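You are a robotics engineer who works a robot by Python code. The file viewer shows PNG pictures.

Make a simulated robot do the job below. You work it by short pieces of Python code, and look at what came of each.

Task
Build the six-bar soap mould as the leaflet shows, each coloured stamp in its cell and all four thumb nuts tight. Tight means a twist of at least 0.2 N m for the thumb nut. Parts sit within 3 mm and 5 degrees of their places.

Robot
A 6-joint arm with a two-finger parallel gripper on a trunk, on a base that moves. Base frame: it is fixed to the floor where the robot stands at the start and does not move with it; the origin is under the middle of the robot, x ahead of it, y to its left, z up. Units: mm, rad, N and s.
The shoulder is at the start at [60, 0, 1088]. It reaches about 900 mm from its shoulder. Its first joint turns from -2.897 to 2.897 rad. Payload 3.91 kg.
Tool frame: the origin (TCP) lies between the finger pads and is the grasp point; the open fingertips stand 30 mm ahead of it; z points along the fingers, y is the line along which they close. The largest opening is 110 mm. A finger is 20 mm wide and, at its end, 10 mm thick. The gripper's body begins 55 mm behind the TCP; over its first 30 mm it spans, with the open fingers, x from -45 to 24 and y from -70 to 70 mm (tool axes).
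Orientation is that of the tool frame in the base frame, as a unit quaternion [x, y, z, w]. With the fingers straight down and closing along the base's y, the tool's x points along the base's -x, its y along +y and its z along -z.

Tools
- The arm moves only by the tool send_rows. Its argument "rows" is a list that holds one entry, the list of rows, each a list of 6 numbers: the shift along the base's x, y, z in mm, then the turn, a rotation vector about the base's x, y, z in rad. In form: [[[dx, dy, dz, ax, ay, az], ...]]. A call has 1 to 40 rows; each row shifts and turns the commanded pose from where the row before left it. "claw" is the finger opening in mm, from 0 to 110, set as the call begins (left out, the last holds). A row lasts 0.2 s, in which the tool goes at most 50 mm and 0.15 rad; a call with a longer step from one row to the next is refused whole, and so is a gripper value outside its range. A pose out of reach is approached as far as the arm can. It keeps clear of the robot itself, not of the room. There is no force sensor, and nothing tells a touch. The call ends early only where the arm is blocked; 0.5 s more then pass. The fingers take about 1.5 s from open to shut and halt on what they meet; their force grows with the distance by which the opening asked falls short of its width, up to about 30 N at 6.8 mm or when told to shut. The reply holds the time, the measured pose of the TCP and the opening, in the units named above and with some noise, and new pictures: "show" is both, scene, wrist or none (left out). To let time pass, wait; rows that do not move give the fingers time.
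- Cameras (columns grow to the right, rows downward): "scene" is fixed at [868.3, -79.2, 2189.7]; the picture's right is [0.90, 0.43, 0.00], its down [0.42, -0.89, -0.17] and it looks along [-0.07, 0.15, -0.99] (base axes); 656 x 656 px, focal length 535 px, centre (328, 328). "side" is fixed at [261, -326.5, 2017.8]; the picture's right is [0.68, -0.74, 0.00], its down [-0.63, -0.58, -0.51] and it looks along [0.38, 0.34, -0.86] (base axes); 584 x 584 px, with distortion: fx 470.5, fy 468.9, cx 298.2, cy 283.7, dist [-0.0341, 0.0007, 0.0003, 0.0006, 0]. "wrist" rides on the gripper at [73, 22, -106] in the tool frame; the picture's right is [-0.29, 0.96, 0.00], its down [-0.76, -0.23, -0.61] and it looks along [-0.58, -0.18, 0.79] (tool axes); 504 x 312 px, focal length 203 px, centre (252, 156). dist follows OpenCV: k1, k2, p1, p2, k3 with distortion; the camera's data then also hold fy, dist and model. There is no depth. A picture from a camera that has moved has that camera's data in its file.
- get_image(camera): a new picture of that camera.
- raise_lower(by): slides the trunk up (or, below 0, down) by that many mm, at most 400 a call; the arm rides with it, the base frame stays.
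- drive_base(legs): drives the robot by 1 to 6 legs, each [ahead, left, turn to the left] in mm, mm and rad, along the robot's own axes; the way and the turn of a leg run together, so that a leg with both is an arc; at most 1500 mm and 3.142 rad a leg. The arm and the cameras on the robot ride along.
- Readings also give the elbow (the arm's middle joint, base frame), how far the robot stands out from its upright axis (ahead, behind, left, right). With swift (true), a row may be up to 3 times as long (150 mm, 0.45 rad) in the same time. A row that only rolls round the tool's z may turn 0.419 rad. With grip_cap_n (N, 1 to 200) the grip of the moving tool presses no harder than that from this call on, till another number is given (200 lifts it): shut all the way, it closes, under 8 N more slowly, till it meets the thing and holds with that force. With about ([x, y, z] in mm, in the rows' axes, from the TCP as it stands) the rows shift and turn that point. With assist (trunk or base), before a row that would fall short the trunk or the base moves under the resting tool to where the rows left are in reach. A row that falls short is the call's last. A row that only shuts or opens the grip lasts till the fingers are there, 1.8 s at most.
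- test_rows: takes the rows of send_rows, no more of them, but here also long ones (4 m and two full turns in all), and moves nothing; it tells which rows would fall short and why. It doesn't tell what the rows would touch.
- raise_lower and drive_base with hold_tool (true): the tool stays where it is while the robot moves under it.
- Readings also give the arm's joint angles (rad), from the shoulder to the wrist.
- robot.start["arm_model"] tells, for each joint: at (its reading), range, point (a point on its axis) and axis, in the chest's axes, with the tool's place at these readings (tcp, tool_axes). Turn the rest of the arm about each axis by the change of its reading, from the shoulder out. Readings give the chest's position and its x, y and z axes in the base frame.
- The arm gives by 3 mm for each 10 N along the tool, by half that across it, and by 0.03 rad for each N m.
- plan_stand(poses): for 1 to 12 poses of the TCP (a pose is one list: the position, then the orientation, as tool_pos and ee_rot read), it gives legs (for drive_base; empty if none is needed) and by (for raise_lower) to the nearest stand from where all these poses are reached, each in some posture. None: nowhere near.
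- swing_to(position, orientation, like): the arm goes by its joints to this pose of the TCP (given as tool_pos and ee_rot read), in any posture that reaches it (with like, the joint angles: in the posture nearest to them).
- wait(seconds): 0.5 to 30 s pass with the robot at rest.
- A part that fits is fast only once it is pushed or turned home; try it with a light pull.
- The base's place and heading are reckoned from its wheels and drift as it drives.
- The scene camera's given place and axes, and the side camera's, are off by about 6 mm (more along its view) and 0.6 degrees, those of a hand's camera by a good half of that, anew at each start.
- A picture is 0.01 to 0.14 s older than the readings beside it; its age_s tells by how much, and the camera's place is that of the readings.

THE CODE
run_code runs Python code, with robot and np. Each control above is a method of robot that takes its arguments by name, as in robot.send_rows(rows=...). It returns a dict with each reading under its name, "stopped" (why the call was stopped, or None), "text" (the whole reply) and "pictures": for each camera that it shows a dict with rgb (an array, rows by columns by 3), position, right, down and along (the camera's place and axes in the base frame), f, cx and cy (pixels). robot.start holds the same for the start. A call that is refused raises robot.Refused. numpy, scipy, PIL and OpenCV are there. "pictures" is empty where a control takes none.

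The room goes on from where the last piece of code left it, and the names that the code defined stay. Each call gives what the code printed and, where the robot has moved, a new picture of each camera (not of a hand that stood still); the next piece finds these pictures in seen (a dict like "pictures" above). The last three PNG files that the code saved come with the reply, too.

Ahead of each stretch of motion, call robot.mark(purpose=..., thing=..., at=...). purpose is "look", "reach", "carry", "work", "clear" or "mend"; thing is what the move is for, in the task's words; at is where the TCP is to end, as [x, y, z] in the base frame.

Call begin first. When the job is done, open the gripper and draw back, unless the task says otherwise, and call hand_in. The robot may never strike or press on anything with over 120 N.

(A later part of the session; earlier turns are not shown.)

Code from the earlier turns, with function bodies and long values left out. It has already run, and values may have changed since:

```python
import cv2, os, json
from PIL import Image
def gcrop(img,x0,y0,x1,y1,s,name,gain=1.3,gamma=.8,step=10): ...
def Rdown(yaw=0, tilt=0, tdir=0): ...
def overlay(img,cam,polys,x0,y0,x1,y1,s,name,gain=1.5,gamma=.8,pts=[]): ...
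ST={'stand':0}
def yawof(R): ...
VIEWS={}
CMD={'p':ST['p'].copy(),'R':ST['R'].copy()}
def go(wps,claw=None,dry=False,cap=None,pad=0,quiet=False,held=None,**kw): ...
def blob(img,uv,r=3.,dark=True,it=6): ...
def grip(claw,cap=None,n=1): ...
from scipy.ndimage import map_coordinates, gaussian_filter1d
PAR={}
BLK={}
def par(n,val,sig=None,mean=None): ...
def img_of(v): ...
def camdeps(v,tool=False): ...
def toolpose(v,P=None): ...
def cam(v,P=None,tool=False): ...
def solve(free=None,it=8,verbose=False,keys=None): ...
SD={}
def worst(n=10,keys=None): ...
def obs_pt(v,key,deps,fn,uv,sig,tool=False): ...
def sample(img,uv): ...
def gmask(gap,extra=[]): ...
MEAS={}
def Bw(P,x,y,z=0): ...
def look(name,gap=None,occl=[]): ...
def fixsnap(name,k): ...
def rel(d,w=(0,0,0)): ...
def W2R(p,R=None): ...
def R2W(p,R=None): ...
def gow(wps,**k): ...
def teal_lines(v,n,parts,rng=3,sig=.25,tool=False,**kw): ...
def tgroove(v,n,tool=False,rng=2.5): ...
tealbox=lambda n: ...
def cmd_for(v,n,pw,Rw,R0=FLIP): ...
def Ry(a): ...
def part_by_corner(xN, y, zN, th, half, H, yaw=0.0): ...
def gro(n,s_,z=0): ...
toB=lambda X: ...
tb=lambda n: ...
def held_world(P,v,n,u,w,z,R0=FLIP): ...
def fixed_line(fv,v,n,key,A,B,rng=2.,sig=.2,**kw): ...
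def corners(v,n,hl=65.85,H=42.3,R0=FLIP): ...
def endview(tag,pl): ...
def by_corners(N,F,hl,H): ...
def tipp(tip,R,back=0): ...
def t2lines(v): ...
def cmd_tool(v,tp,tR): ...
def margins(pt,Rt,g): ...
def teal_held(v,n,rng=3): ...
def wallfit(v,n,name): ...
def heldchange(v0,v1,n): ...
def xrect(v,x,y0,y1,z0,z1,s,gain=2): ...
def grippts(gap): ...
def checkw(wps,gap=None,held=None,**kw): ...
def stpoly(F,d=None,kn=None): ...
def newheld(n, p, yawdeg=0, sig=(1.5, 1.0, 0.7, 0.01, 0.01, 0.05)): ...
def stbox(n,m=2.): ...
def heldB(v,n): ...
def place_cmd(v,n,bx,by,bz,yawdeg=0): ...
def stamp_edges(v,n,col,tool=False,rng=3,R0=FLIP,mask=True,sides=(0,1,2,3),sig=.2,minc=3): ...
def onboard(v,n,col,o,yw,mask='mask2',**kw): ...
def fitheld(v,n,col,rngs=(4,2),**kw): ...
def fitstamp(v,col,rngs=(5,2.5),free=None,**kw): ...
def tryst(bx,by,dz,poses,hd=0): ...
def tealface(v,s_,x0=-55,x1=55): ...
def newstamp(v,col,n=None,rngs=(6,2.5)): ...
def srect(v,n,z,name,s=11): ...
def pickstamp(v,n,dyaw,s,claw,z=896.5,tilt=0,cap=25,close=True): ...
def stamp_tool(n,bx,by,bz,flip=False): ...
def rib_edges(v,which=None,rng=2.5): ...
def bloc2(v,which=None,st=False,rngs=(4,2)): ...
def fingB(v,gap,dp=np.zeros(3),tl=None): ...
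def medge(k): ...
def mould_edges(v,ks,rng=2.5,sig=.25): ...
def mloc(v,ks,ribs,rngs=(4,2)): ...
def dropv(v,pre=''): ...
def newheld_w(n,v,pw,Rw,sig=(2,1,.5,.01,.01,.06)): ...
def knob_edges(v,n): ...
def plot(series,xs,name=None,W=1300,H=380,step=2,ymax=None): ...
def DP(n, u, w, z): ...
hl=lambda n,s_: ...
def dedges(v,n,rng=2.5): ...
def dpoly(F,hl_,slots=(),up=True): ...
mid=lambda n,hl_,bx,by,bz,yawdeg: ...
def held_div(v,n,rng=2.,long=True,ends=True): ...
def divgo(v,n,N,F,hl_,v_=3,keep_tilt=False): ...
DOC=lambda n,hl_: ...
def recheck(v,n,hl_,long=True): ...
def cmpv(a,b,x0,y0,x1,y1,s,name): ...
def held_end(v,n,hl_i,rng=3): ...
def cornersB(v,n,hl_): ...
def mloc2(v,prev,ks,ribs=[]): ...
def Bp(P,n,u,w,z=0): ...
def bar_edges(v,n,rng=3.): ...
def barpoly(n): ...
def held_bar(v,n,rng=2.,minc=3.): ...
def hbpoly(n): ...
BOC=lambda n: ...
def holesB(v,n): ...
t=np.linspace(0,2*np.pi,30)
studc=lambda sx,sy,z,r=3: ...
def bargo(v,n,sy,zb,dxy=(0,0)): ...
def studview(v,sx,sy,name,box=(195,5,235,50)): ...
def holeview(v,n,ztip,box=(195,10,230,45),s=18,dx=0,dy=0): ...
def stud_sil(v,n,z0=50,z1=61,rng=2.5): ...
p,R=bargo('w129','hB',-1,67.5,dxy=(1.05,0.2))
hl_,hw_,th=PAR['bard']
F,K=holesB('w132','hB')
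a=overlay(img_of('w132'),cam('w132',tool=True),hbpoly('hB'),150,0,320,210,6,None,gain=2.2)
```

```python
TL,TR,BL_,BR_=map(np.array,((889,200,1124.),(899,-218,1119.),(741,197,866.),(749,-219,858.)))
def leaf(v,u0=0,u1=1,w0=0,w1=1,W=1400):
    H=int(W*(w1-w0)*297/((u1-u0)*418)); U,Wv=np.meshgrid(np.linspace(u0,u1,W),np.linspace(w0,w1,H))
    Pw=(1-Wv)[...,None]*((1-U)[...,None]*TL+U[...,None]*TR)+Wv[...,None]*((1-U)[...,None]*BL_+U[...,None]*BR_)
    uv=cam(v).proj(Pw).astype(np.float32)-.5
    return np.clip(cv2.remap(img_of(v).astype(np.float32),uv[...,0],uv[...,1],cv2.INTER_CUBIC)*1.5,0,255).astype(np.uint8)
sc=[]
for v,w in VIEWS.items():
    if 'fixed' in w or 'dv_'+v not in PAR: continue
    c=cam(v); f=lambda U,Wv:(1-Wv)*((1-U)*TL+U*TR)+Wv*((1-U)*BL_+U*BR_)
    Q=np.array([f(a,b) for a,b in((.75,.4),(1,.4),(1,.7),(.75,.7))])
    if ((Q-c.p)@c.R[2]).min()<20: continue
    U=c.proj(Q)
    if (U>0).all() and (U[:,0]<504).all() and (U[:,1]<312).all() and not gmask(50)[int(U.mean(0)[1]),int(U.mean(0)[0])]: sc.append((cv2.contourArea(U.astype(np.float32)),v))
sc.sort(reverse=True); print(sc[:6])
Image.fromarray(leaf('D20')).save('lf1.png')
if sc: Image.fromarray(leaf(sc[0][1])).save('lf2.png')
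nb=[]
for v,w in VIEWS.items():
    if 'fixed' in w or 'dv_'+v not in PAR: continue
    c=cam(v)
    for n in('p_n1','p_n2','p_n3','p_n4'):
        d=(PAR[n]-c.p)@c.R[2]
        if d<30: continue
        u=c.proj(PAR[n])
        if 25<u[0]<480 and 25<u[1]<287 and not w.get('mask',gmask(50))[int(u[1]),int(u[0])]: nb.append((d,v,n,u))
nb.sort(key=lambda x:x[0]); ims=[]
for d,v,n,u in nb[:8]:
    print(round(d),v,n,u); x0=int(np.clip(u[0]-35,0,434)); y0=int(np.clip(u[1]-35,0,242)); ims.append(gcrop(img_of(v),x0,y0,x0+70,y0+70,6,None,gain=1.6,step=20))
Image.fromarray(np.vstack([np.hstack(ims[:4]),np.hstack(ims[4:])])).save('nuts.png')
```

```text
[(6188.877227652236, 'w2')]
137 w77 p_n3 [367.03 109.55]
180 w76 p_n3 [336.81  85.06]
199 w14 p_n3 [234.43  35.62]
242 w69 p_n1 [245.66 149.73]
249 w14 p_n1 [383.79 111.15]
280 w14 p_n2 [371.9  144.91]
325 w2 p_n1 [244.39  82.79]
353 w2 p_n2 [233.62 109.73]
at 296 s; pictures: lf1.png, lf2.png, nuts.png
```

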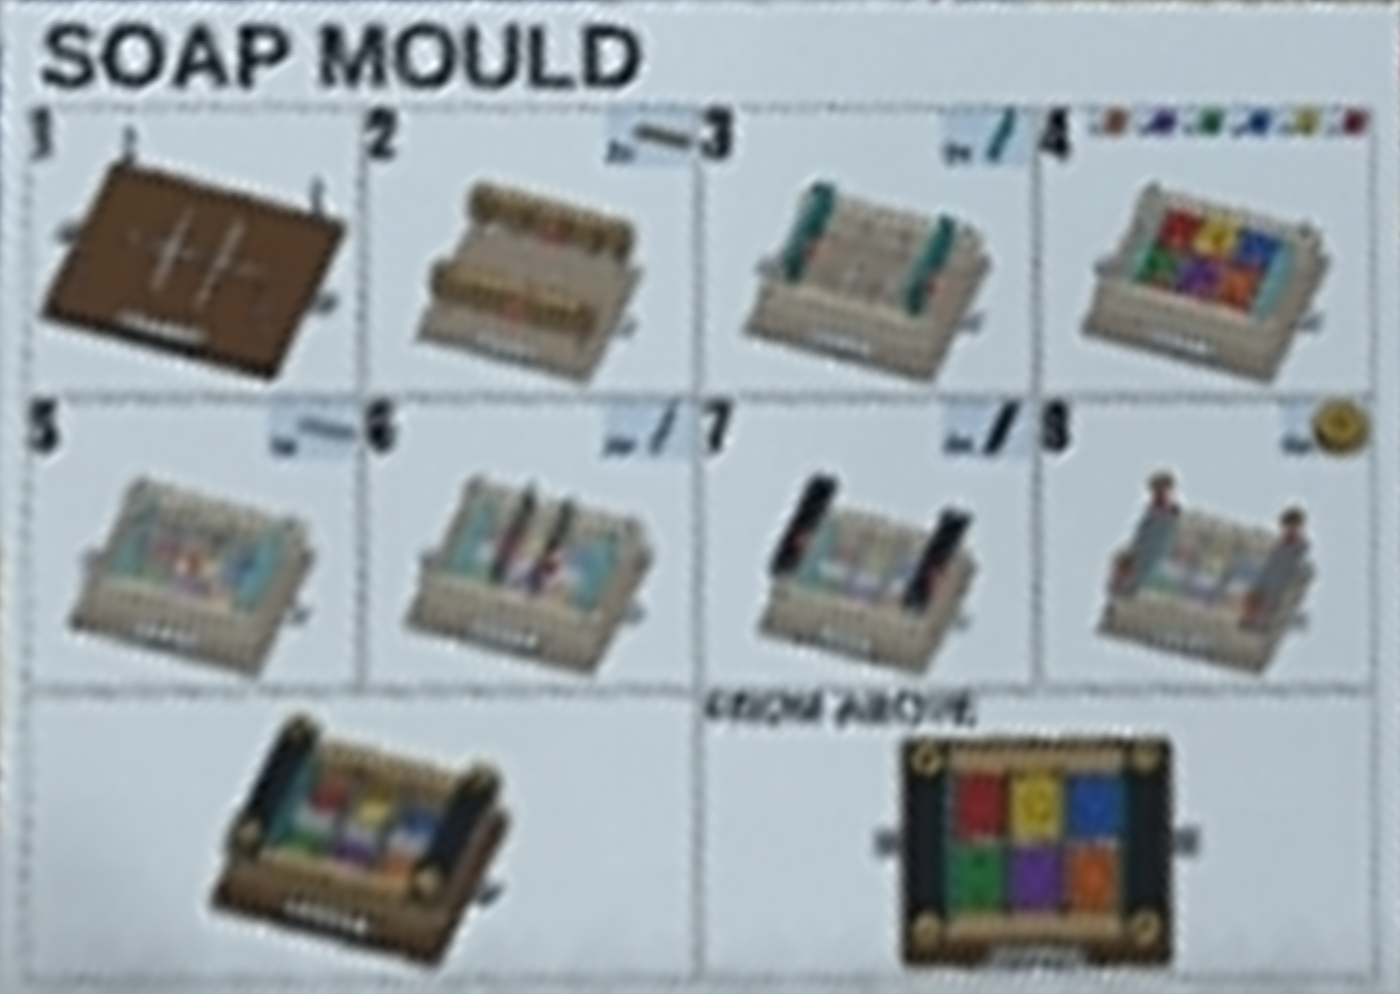

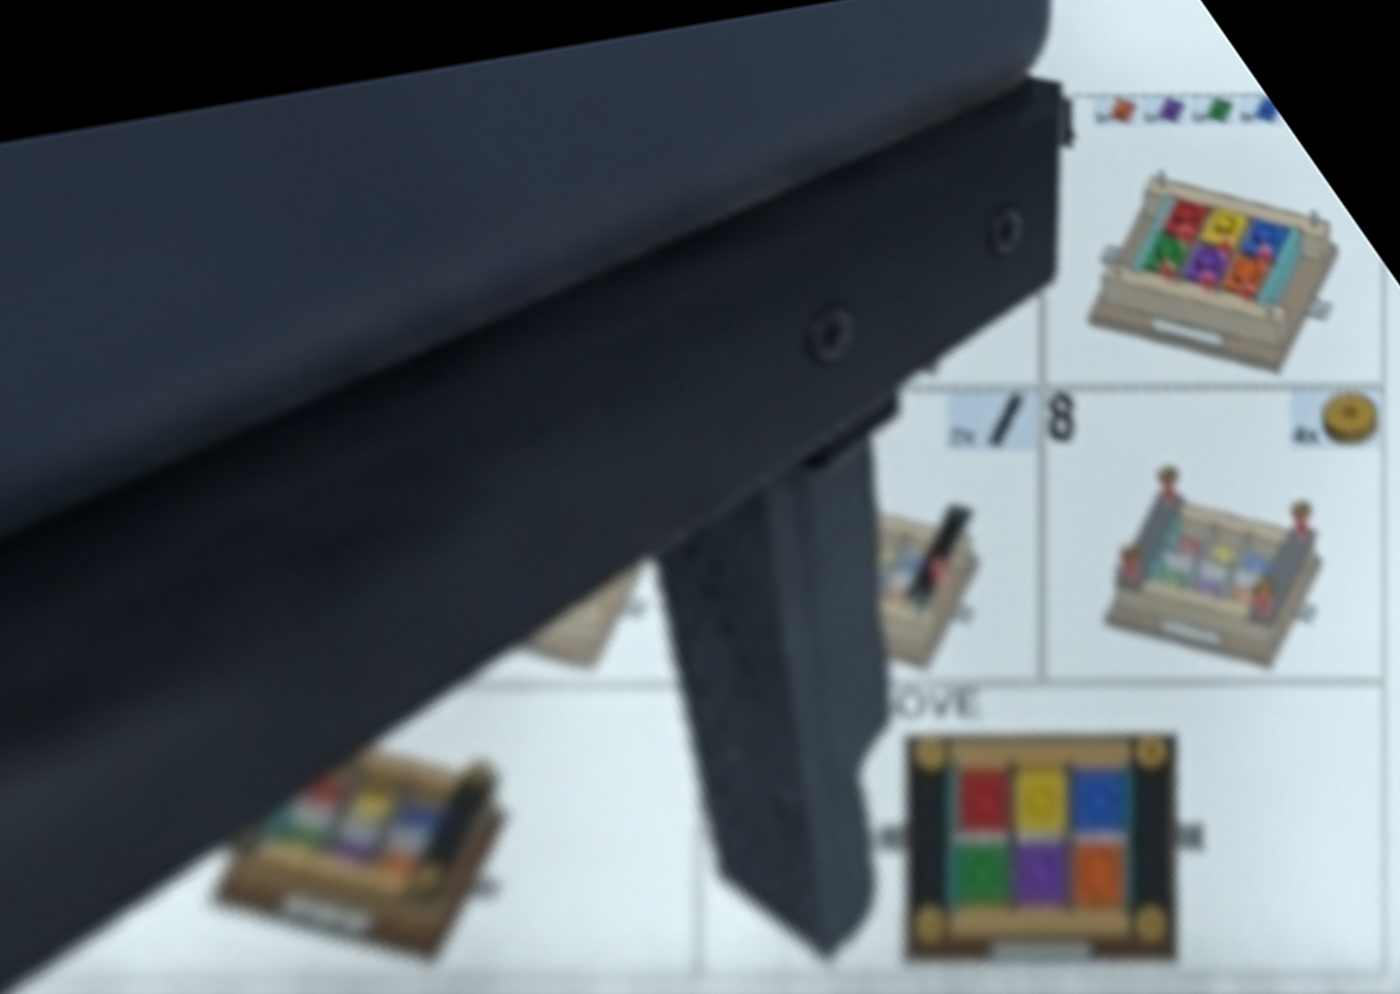

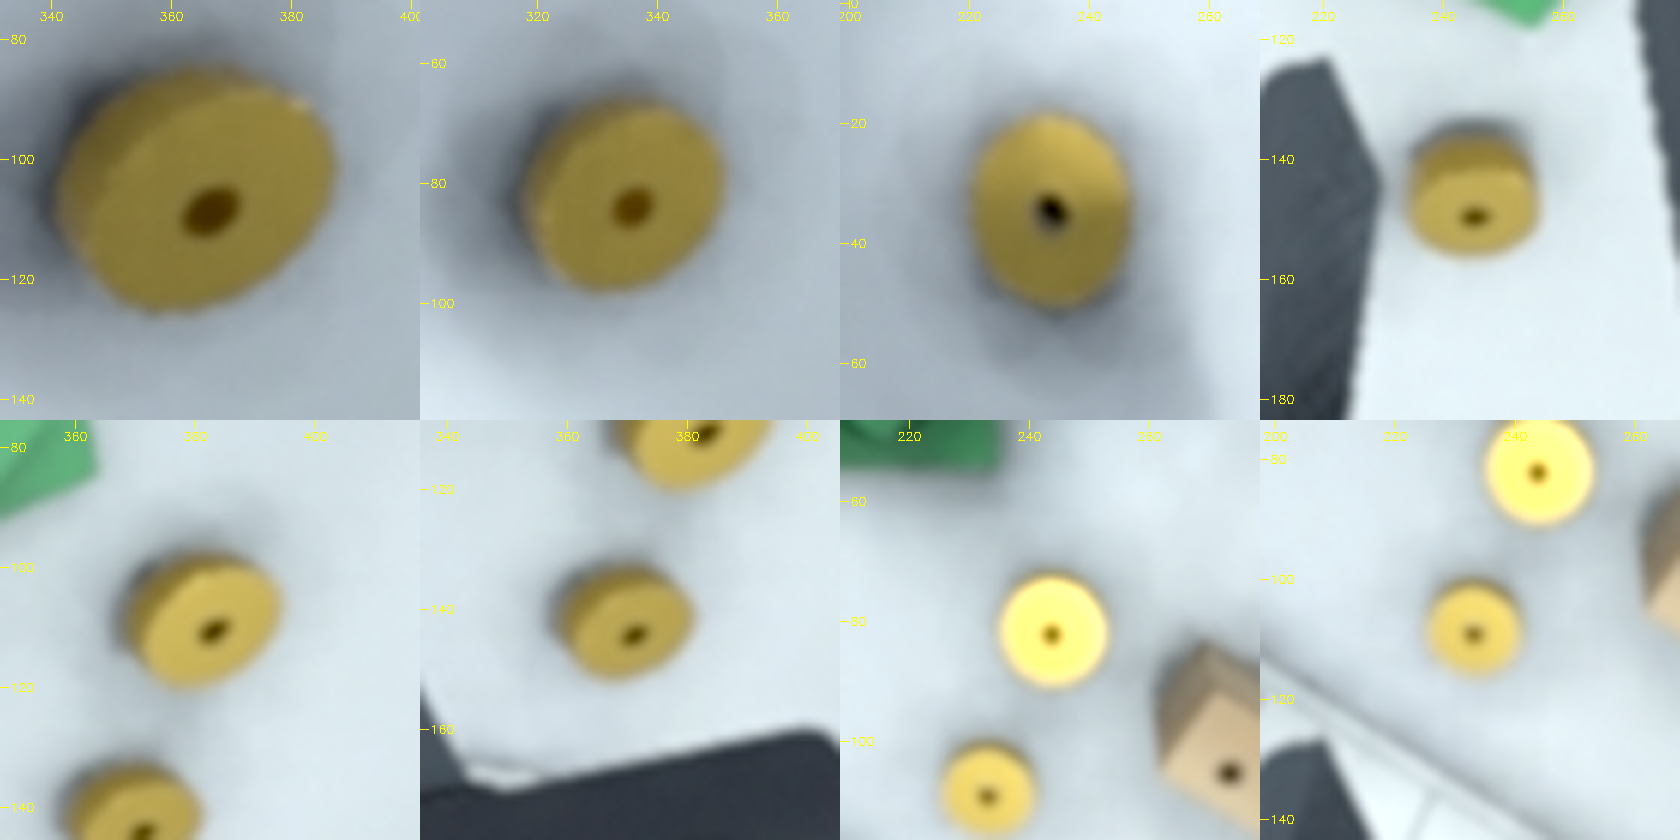

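```python
STUD={'FL':(-76.7,97.6),'FR':(-76.1,-98.25),'BL':(79.3,97.5),'BR':(79.9,-98.1)}
sh=np.array([387,200.])
def j1of(p): return -(np.arctan2(p[1]-200,p[0]-387)+0.014)
for n,s in STUD.items():
    p=W2R(Bw(PAR,*s,85)); y0=-j1of(p)+2.8-0.014; y_now=np.radians(yawof(CMD['R']))
    rows=[[0,0,40,0,0,0],list(np.r_[p-CMD['p'],0,0,(y0-y_now)/2]),[0,0,0,0,0,(y0-y_now)/2],[0,0,-40,0,0,0]]+[[0,0,0,0,0,-0.4]]*14
    print(n,p,np.degrees(y0)); print(robot.test_rows(rows=[rows])['text'])
print(robot.start['arm_model'])
```

```text
FL [577.84 568.77 964.09] 223.06639370012508
every row is in reach
FR [577.46 372.92 964.09] 202.6634092549986
every row is in reach
BL [733.84 567.89 964.09] 207.1154745571455
every row is in reach
BR [733.46 372.29 964.09] 186.86845628500402
every row is in reach
{'at': [0.67143, -0.02531, 0.0, 1.52716, 0.0, 1.63974, -0.6716], 'range': [[-2.86234, 2.86234], [-1.46608, 2.05949], [0.0, 0.0], [0.03491, 2.6529], [-2.86234, 2.86234], [-2.00713, 2.00713], [-3.00197, 3.00197]], 'point': [[60.0, -0.2, -165.5], [60.0, -0.2, 0.2], [57.8, 1.5, 109.3], [29.3, 24.1, 363.3], [114.9, -43.9, 340.8], [293.3, -185.7, 356.5], [293.3, -185.7, 286.5]], 'axis': [[0.0, 0.0002, -1.0], [0.6222, 0.7829, 0.0002], [0.0, 0.0, 0.0], [0.6222, 0.7829, 0.0002], [0.781, -0.6207, 0.0688], [0.6222, 0.7829, 0.0001], [-0.0001, 0.0002, -1.0]], 'slides': [False, False, False, False, False, False, False], 'tcp': [293.3, -185.7, 151.5], 'tool_axes': [[-1.0, -0.0001, 0.0001], [-0.0001, 1.0, 0.0002], [-0.0001, 0.0002, -1.0]]}
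at 296 s; pictures: scene, wrist, side
```

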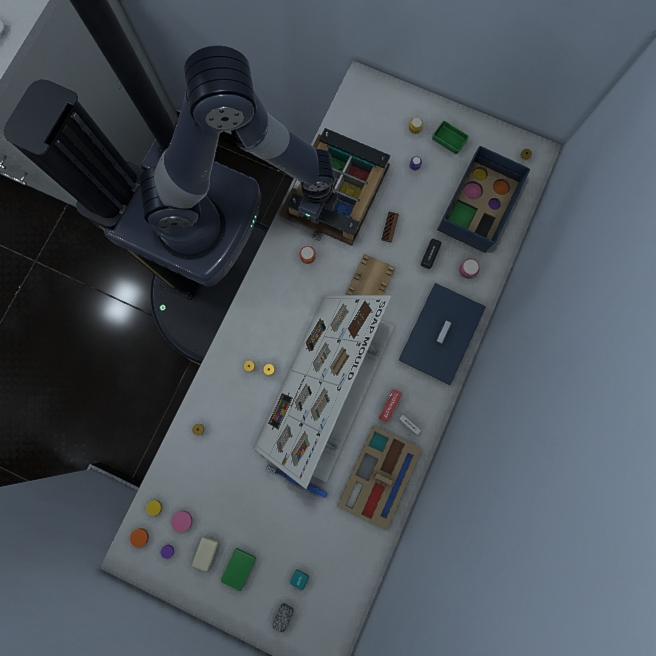

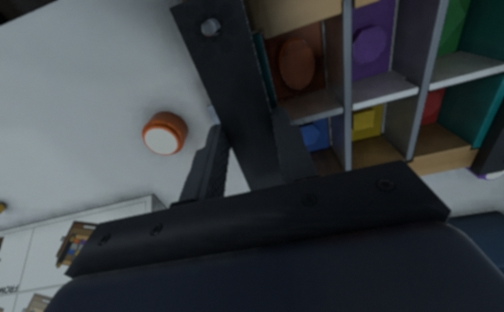

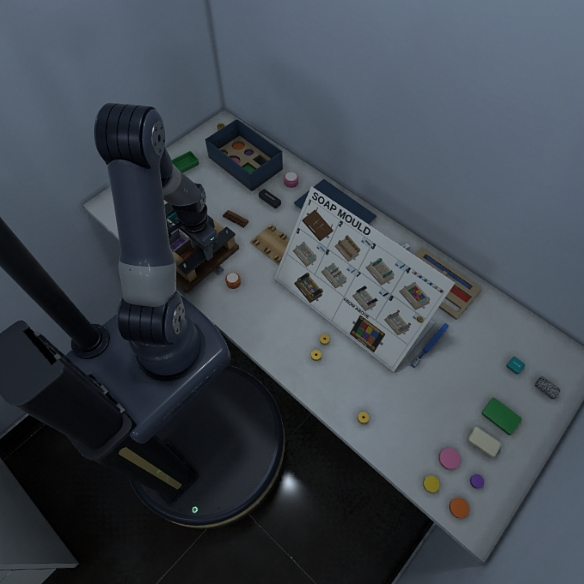

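```python
robot.mark(purpose='clear',thing='second black bar',at=list(CMD['p']+[0,0,50]))
grip(43)
pw,Rw=R2W(CMD['p'],CMD['R']); n=PAR['p_n2']; Rn=Rdown(65)
wps=[(pw+[0,0,50],Rw),(np.array([n[0]-4,n[1]+30,985.]),Rn),(np.array([n[0],n[1],950.]),Rn),(np.array([n[0],n[1],920.]),Rn)]
m,qs=checkw(wps,gap=41,blend=40,v=46,w=.14)
robot.mark(purpose='reach',thing='thumb nut',at=list(W2R([n[0],n[1],894])))
r=gow(wps,blend=40,v=46,w=.14,vend=6)
look('w133'); fixsnap('S27','S'); fixsnap('D27','D')
gcrop(img_of('w133'),170,40,330,190,8,'g133.png',gain=1.6)
a=gcrop(img_of('S27'),280,120,400,250,7,None,gain=2.2); b=gcrop(img_of('D27'),125,175,245,305,7,None,gain=2.2); Image.fromarray(np.hstack([a,b])).save('sd27.png')
```

```text
t 296.6 pos [645.5, 372.5, 956.7] yaw -0.34 z-axis [0.002, 0.006, -1.0] gap 43.1 stopped None q [-0.611, 0.571, 0.0, 2.065, 0.009, 0.497, 0.597] base [326.8, 199.6, -0.014] chest z 1148.0
n 16 ikerr 0.0 arm-leaf 84 grip-leaf 32 back 391 left 418 zmin 889.3 
 q min [-0.61  0.38  0.    1.83  0.    0.53 -1.77] 
 q max [0.64 0.77 0.   2.16 0.   0.65 0.6 ] end [ 0.64  0.77  0.    1.83  0.    0.53 -1.77]
t 300.9 pos [690.6, -32.2, 921.3] yaw 64.17 z-axis [-0.0009, 0.0089, -1.0] gap 43.1 stopped None q [0.641, 0.773, 0.0, 1.829, 0.014, 0.546, -1.785] base [326.8, 199.6, -0.014] chest z 1147.4
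  err [ 1.45 -0.98  1.3 ] [0.0089, 0.0009, -0.0004]
at 301 s; pictures: scene, wrist, side, g133.png, sd27.png
```

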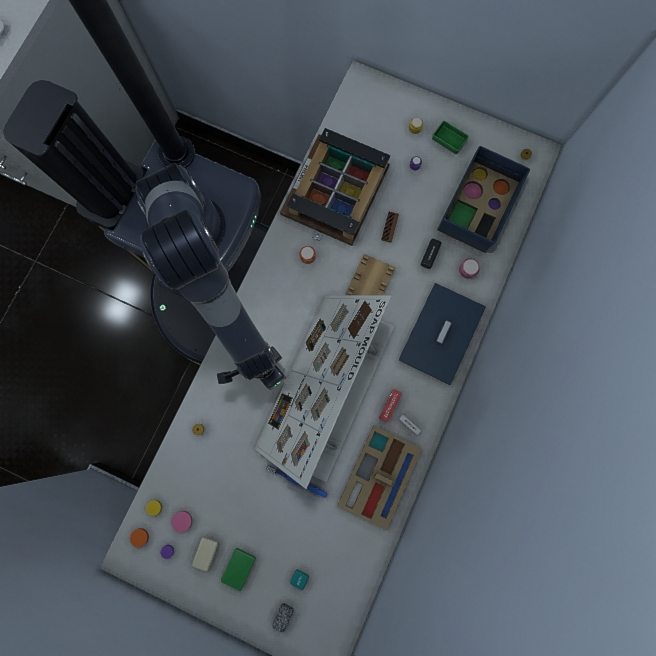

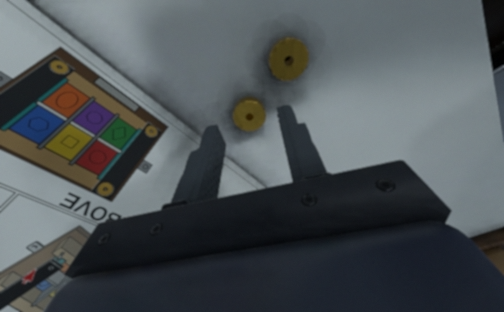

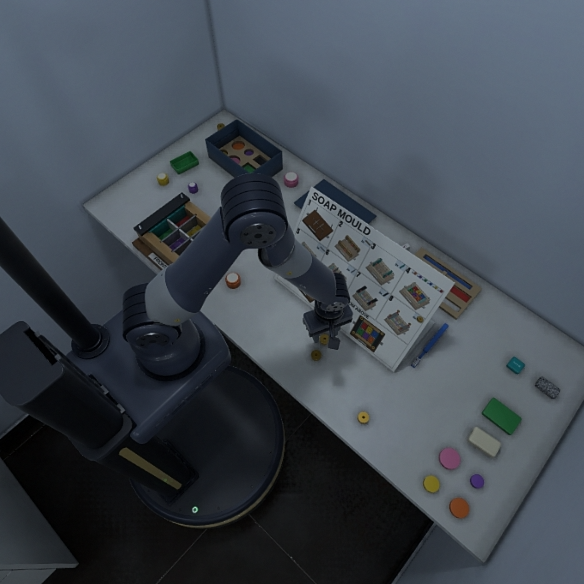

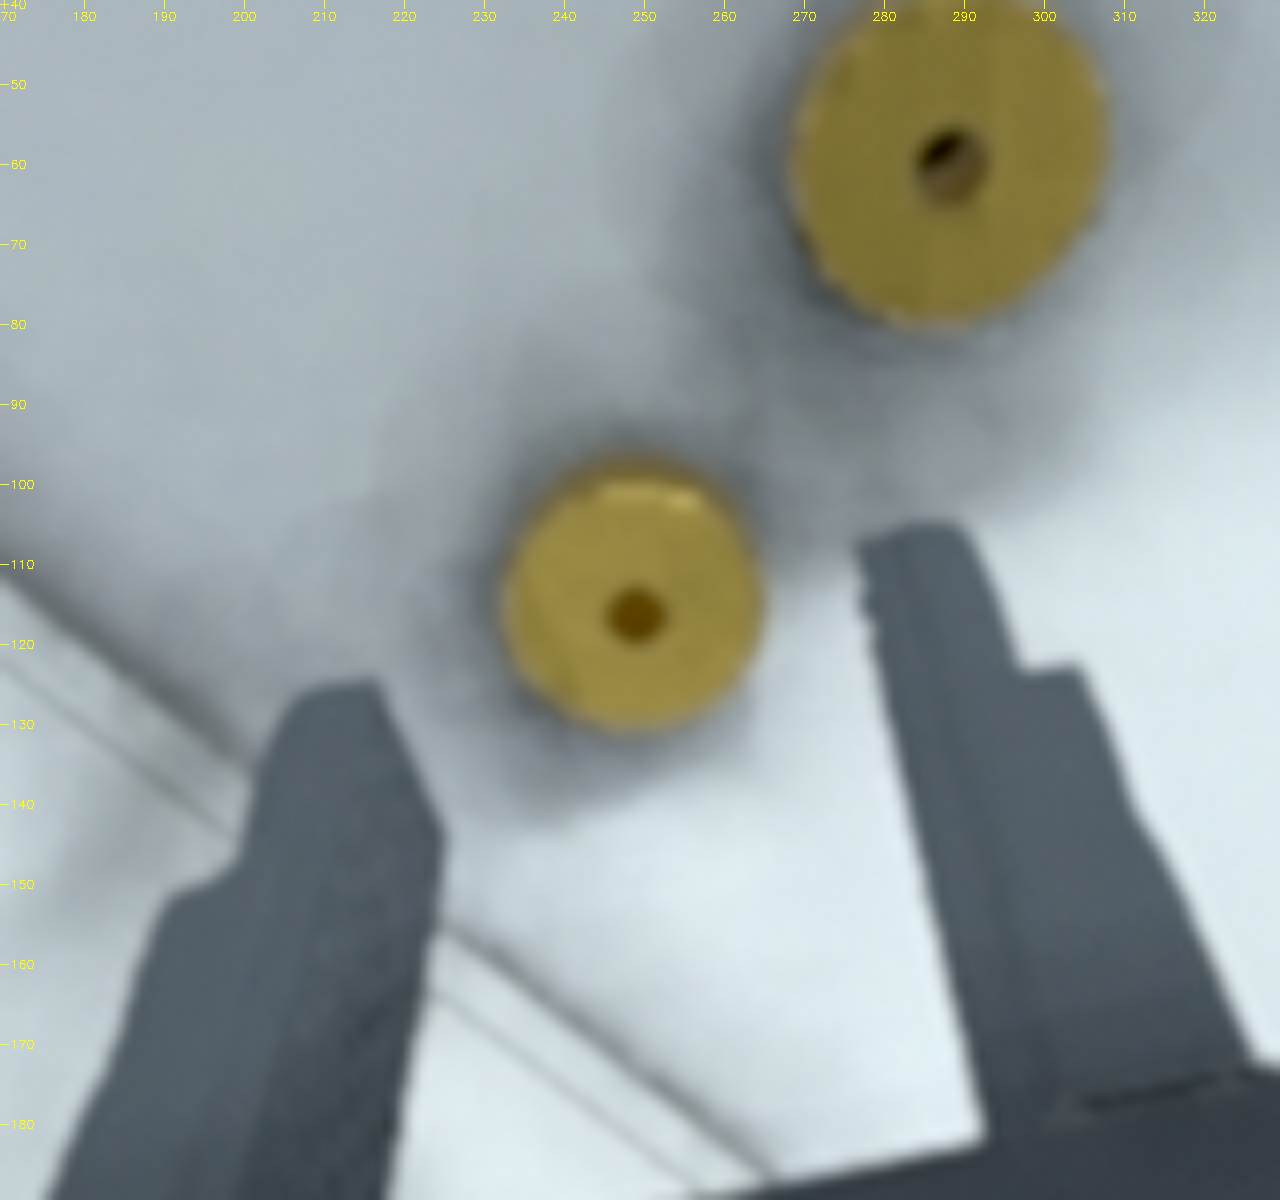

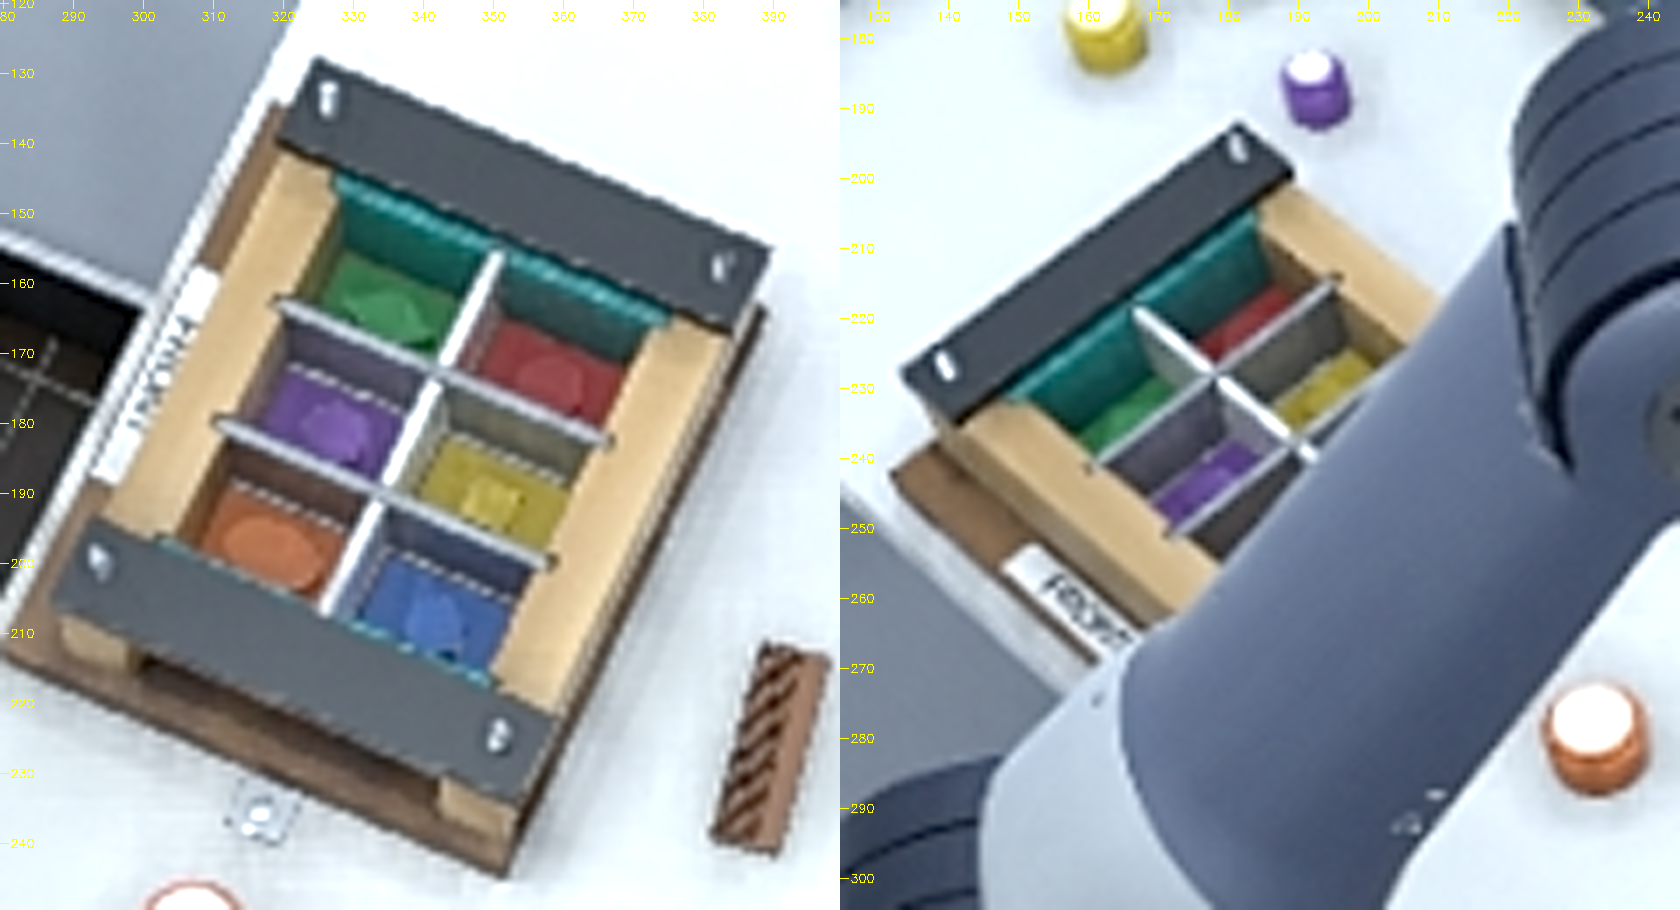

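```python
par('nutd',[14,7.],[.5,2])
def yel(img): return (img[...,0]+img[...,1]-2*img[...,2])/(img.sum(-1)+30.)
def sil_dist(c,uv,ctr,th,ax=np.array([0,0,1.])):
    rays=c.ray(uv); rays=rays/np.abs(rays@ax)[:,None]; o=c.p-ctr; h=o@ax; best=None
    for f in np.linspace(0,1,9):
        X=o+rays*(h+f*th); X=X-np.outer(X@ax,ax); d=np.linalg.norm(X,axis=1); best=d if best is None else np.minimum(best,d)
    return best
def nut_obs(v,n,tool=False,rng=4.,usemask='mask2',hole=True):
    c=cam(v,tool=tool); ax=np.array([0,0,-1.]) if tool else np.array([0,0,1.]); ctr=PAR[n][:3]; R_,th=PAR['nutd']; img=img_of(v); Y=yel(img)[...,None].repeat(3,-1)
    u0=c.proj(ctr-ax*th/2); pts=[]; m=VIEWS[v].get(usemask) if usemask else None
    for a in np.linspace(0,2*np.pi,72,endpoint=False):
        d=np.array([np.cos(a),np.sin(a)]); rr=np.arange(5,45,.125); U=u0+rr[:,None]*d; sd=sil_dist(c,U,ctr,th,ax); r0=rr[np.argmin(np.abs(sd-R_))]
        ue=u0+r0*d
        if not(3<ue[0]<500 and 3<ue[1]<308) or (m is not None and m[int(ue[1]),int(ue[0])]): continue
        pr=sample(img,U); pr=pr[:,0]+pr[:,1]-2*pr[:,2]; g=-gaussian_filter1d(pr,6,order=1)*8; i=np.argmax(np.where(np.abs(rr-r0)<=rng,g,-1e9))
        if abs(rr[i]-r0)>rng-.15 or g[i]<8: continue
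        pts.append(U[i])
    pts=np.array(pts); MEAS[v,'nut'+n]=pts
    if len(pts)>3:
        sg=.15*np.sqrt(len(pts)/12); BLK[v,'nut'+n]=(camdeps(v,tool)+[n,'nutd'],lambda P:(sil_dist(cam(v,P,tool),pts,P[n][:3],P['nutd'][1],ax)-P['nutd'][0])/sg)
    if hole:
        uh=c.proj(ctr); rp=np.linalg.norm(c.proj(ctr+[0,3,0])-uh); uh=blob(img,uh,rp+1.2); obs_pt(v,'nuth'+n,[n],lambda P:P[n][:3],uh,.15,tool=tool)
    return len(pts)
def nutpoly(n,tool=False):
    ctr=PAR[n][:3]; R_,th=PAR['nutd']; s=1 if tool else -1
    return [[ctr+[r_*np.cos(x),r_*np.sin(x),s*z] for x in t] for r_,z in((R_,0),(R_,th),(3,0))]
def nutview(v,n,name,tool=False,hw=35,s=12,gain=1.8):
    u=cam(v,tool=tool).proj(PAR[n][:3]); x0=int(u[0]-hw); y0=max(0,int(u[1]-hw))
    a=overlay(img_of(v),cam(v,tool=tool),nutpoly(n,tool),x0,y0,x0+2*hw,y0+2*hw,s,None,gain=gain); b=gcrop(img_of(v),x0,y0,x0+2*hw,y0+2*hw,s,None,gain=gain)
    for q in MEAS.get((v,'nut'+n),[]): cv2.circle(a,tuple(np.round((q-[x0,y0])*s).astype(int).tolist()),2,(255,255,255),-1)
    im=np.hstack([a,b]); 
    if name: Image.fromarray(im).save(name)
    return im
par('N2',PAR['p_n2'],[5,5,.7]); par('N1',PAR['p_n1'],[5,5,.7])
for r_ in(5,2.5): print(nut_obs('w133','N2',rng=r_),nut_obs('w133','N1',rng=r_,hole=False)); solve(free=['N1','N2','nutd'])
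print(PAR['N2'],SD['N2'],PAR['N1'],PAR['nutd'],SD['nutd']); worst(4,lambda k:k[0]=='w133')
pt,Rt=toolpose('w133'); print(pt,Rt.T@(PAR['N2']-pt)); nutview('w133','N2','n133.png')
```

```text
72 72
72 72
[692.34 -32.31 872.65] [0.21 0.24 0.58] [644.11 -45.44 873.08] [12.95  6.6 ] [0.06 0.41]
[(('w133', 'nuthN2'), np.float64(1.3), np.float64(-0.9)), (('w133', 'nutN2'), np.float64(1.0), np.float64(-0.0)), (('w133', 'nutN1'), np.float64(0.5), np.float64(0.0))]
[692.37 -32.24 919.56] [ 0.51 -0.26 46.9 ]
at 301 s; pictures: n133.png
```

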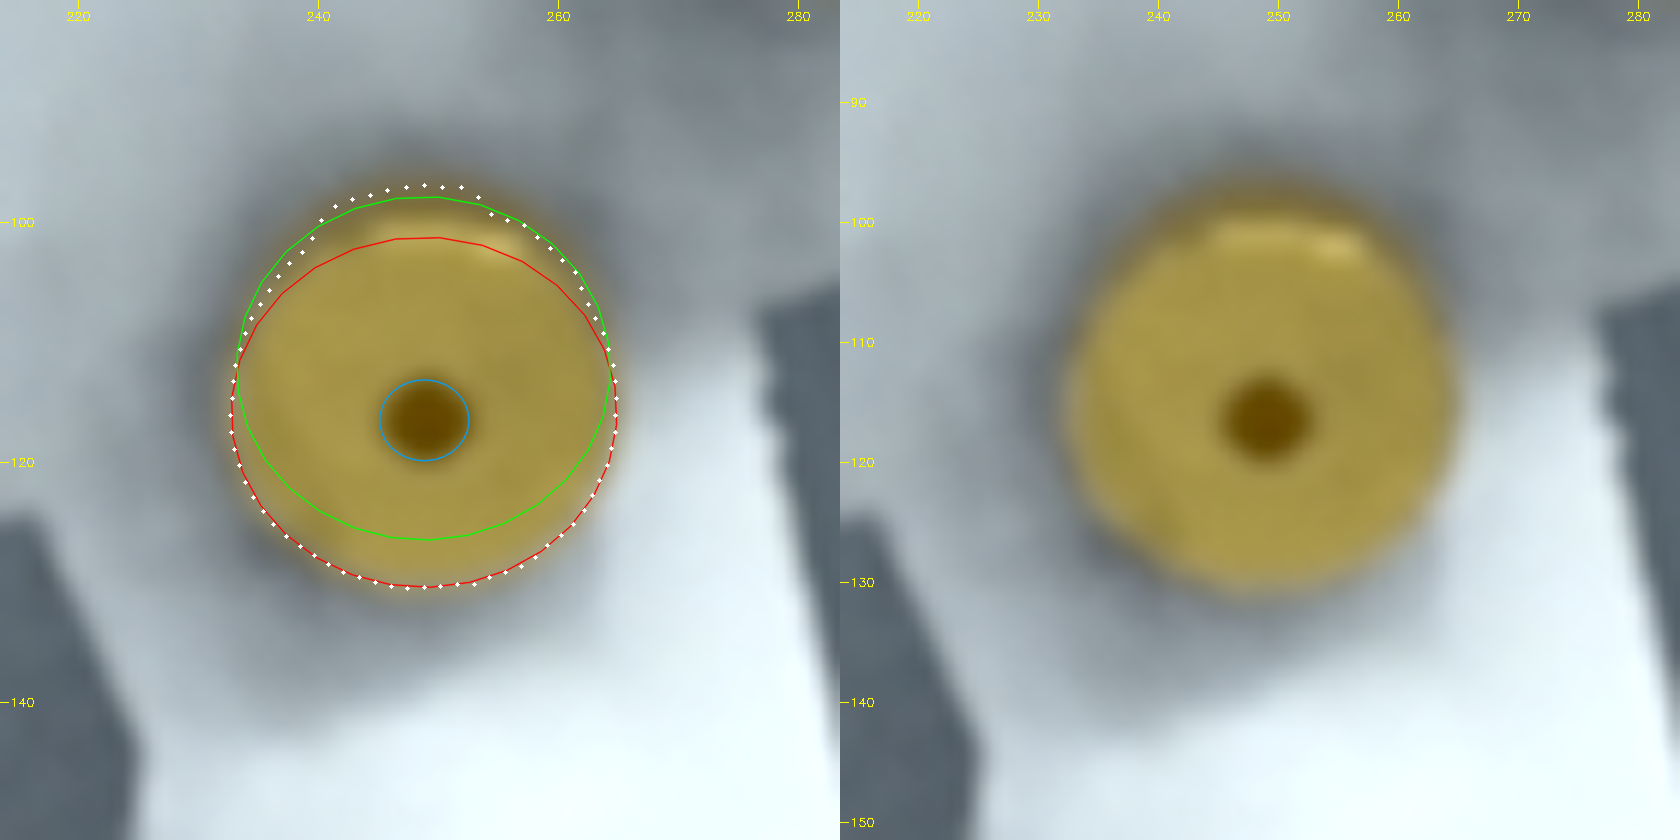

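```python
tp=PAR['N2']-Rt[:,2]*21.5; p,R=cmd_tool('w133',tp,Rt); print(p-CMD['p'])
r=go([(p,CMD['R'])],claw=36,v=14,vend=4)
look('w134'); 
for r_ in(5,2.5): print(nut_obs('w134','N2',rng=r_),nut_obs('w134','N1',rng=r_,hole=False)); solve(free=['dv_w134'])
solve(free=['dv_w134','dv_w133','N1','N2','nutd']); pt,Rt=toolpose('w134'); print(PAR['dv_w133'],PAR['dv_w134'],PAR['nutd'],PAR['N2'],pt,Rt.T@(PAR['N2']-pt)); nutview('w134','N2','n134.png')
```

```text
[ -0.01  -0.3  -25.41]
t 301.7 pos [690.1, -32.2, 893.8] yaw 64.01 z-axis [-0.0019, 0.0106, -0.9999] gap 36.0 stopped None q [0.641, 0.845, 0.0, 1.822, 0.016, 0.482, -1.785] base [326.8, 199.6, -0.014] chest z 1147.4
  err [ 0.96 -0.68 -0.79] [0.0106, 0.0019, -0.0032]
72 72
62 72
[ 0.68 -0.63  0.2  -0.    0.    0.  ] [-0.7   0.61 -0.74 -0.    0.   -0.  ] [12.91  7.94] [693.   -32.95 873.07] [692.91 -31.82 893.29] [ 1.16 -0.71 20.2 ]
at 302 s; pictures: scene, wrist, side, n134.png
```

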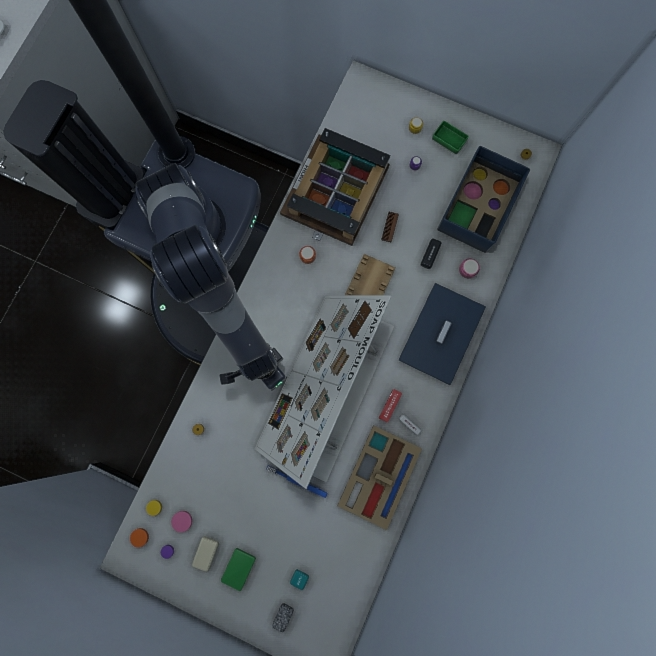

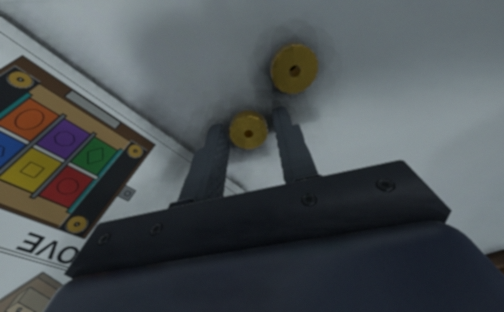

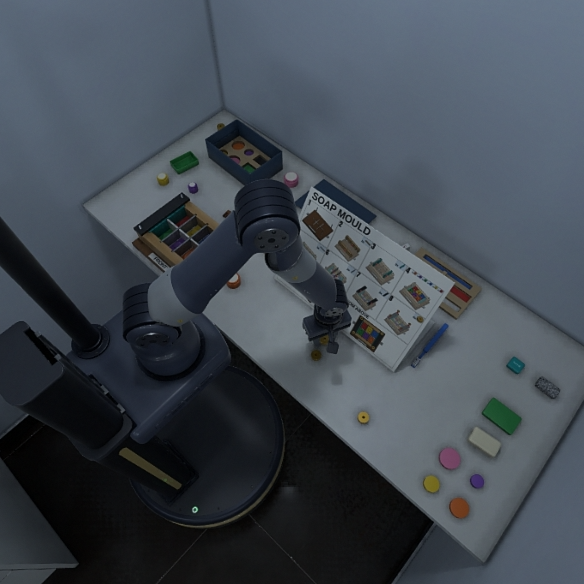

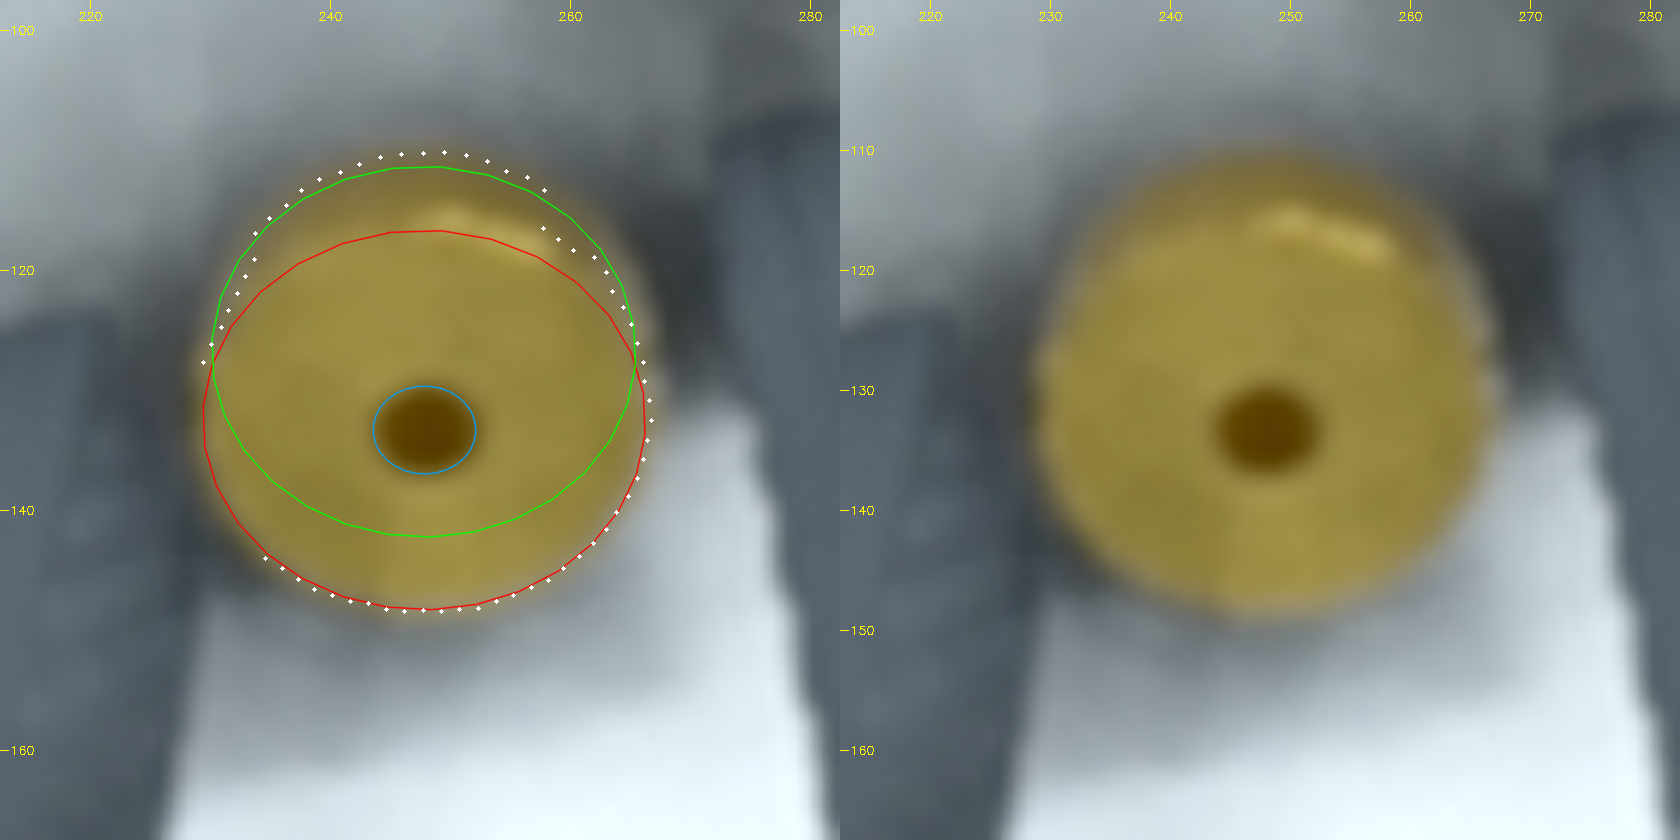

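```python
grip(0,cap=200)
look('w135'); par('hN',[.5,0,21.3],[2,.15,1.]); 
uh=blob(img_of('w135'),cam('w135',tool=True).proj(PAR['hN']),5.5); print(uh); obs_pt('w135','nuthhN',['hN'],lambda P:P['hN'],uh,.15,tool=True); solve(free=['hN']); print(PAR['hN'],SD['hN'])
nutview('w135','hN','n135.png',tool=True)
```

```text
t 302.5 pos [689.0, -31.0, 894.9] yaw 64.01 z-axis [-0.0019, 0.0106, -0.9999] gap 24.9 stopped None q [0.639, 0.843, 0.0, 1.82, 0.014, 0.485, -1.784] base [326.8, 199.6, -0.014] chest z 1147.4
[249.6  133.26]
[ 0.65  0.02 21.48] [0.42 0.12 0.7 ]
at 303 s; pictures: scene, wrist, side, n135.png
```

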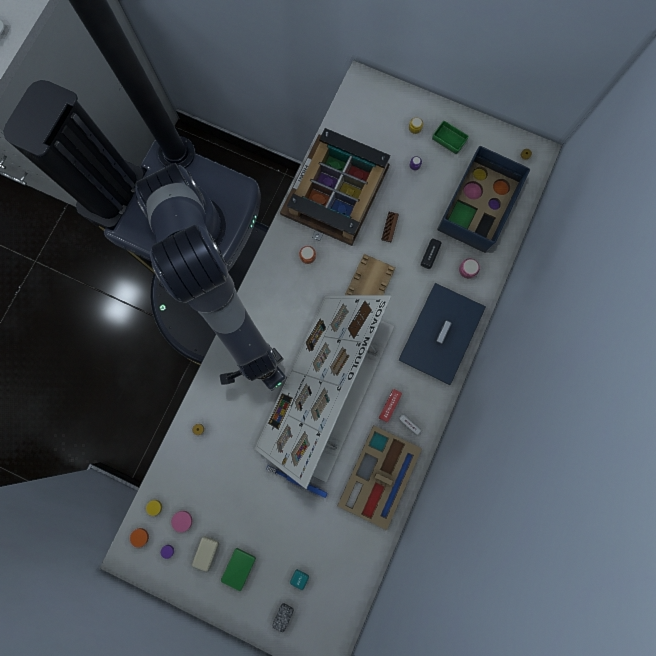

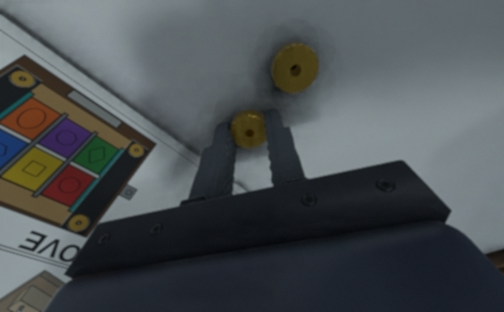

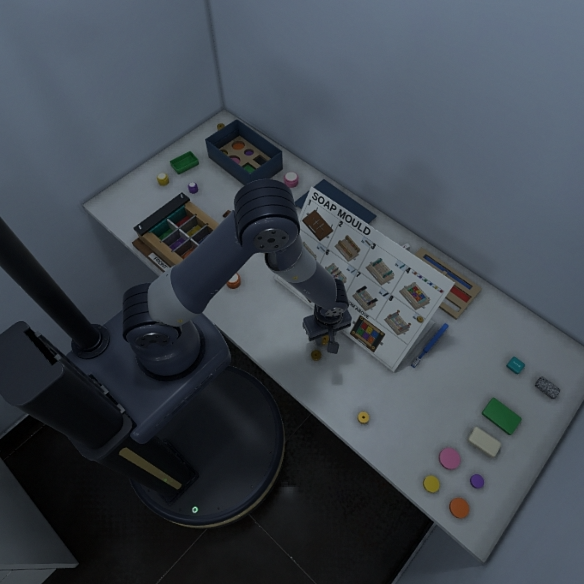

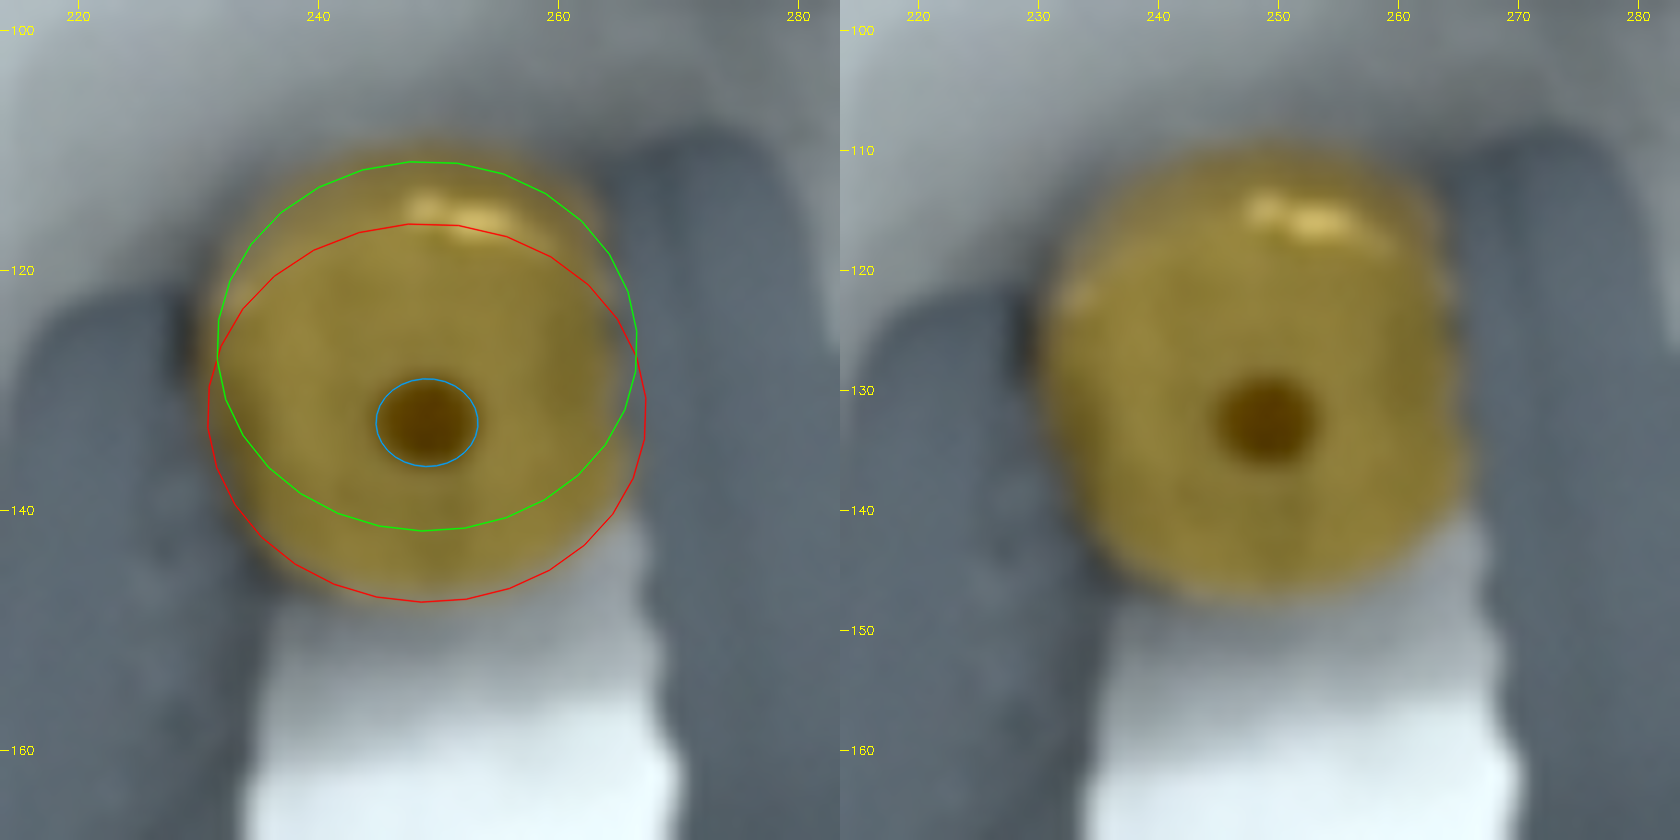

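```python
def q6yaw(pw_,j6):
    p=W2R(pw_); return np.degrees(-j1of(p)-j6-0.014+0.014)
s=Bw(PAR,*STUD['BR'],65); ys=q6yaw(s,-2.72); print(ys)
pw,Rw=R2W(CMD['p'],CMD['R']); Rs_=Rdown(ys); tp=s-Rs_@np.array([.65,0,65.6])
wps=[(pw+[0,0,55],Rw),(pw+[0,60,105],Rdown(80)),(tp+[-8,-40,8],Rs_),(tp,Rs_)]
m,qs=checkw(wps,blend=30,v=46,w=.145)
robot.mark(purpose='carry',thing='thumb nut',at=list(W2R(tp-[0,0,32])))
if m[:,2].min()>25 and m[:,1].min()>25:
    r=gow(wps,blend=30,v=46,w=.145,vend=5)
    NOC=np.array([[13.5*np.cos(x),13.5*np.sin(x),z] for x in t for z in(20,31)])
    look('w136',occl=[NOC]); gcrop(img_of('w136'),60,0,504,230,3.5,'g136.png',gain=1.8,step=20)
```

```text
183.0869348371406
n 21 ikerr 0.0 arm-leaf 78 grip-leaf 33 back 313 left 416 zmin 877.8 
 q min [-0.49  0.43  0.    1.79 -0.    0.5  -2.82] 
 q max [ 0.64  0.8   0.    2.01  0.    0.79 -1.77] end [-0.49  0.56  0.    1.79 -0.    0.79 -2.71]
t 307.9 pos [734.0, 372.7, 1009.6] yaw -177.82 z-axis [-0.0119, -0.0042, -0.9999] gap 24.9 stopped None q [-0.482, 0.564, 0.0, 1.782, 0.002, 0.805, -2.714] base [326.8, 199.6, -0.014] chest z 1147.4
  err [ 1.19  0.44 -0.09] [-0.0042, 0.0119, -0.0018]
at 308 s; pictures: scene, wrist, side, g136.png
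```

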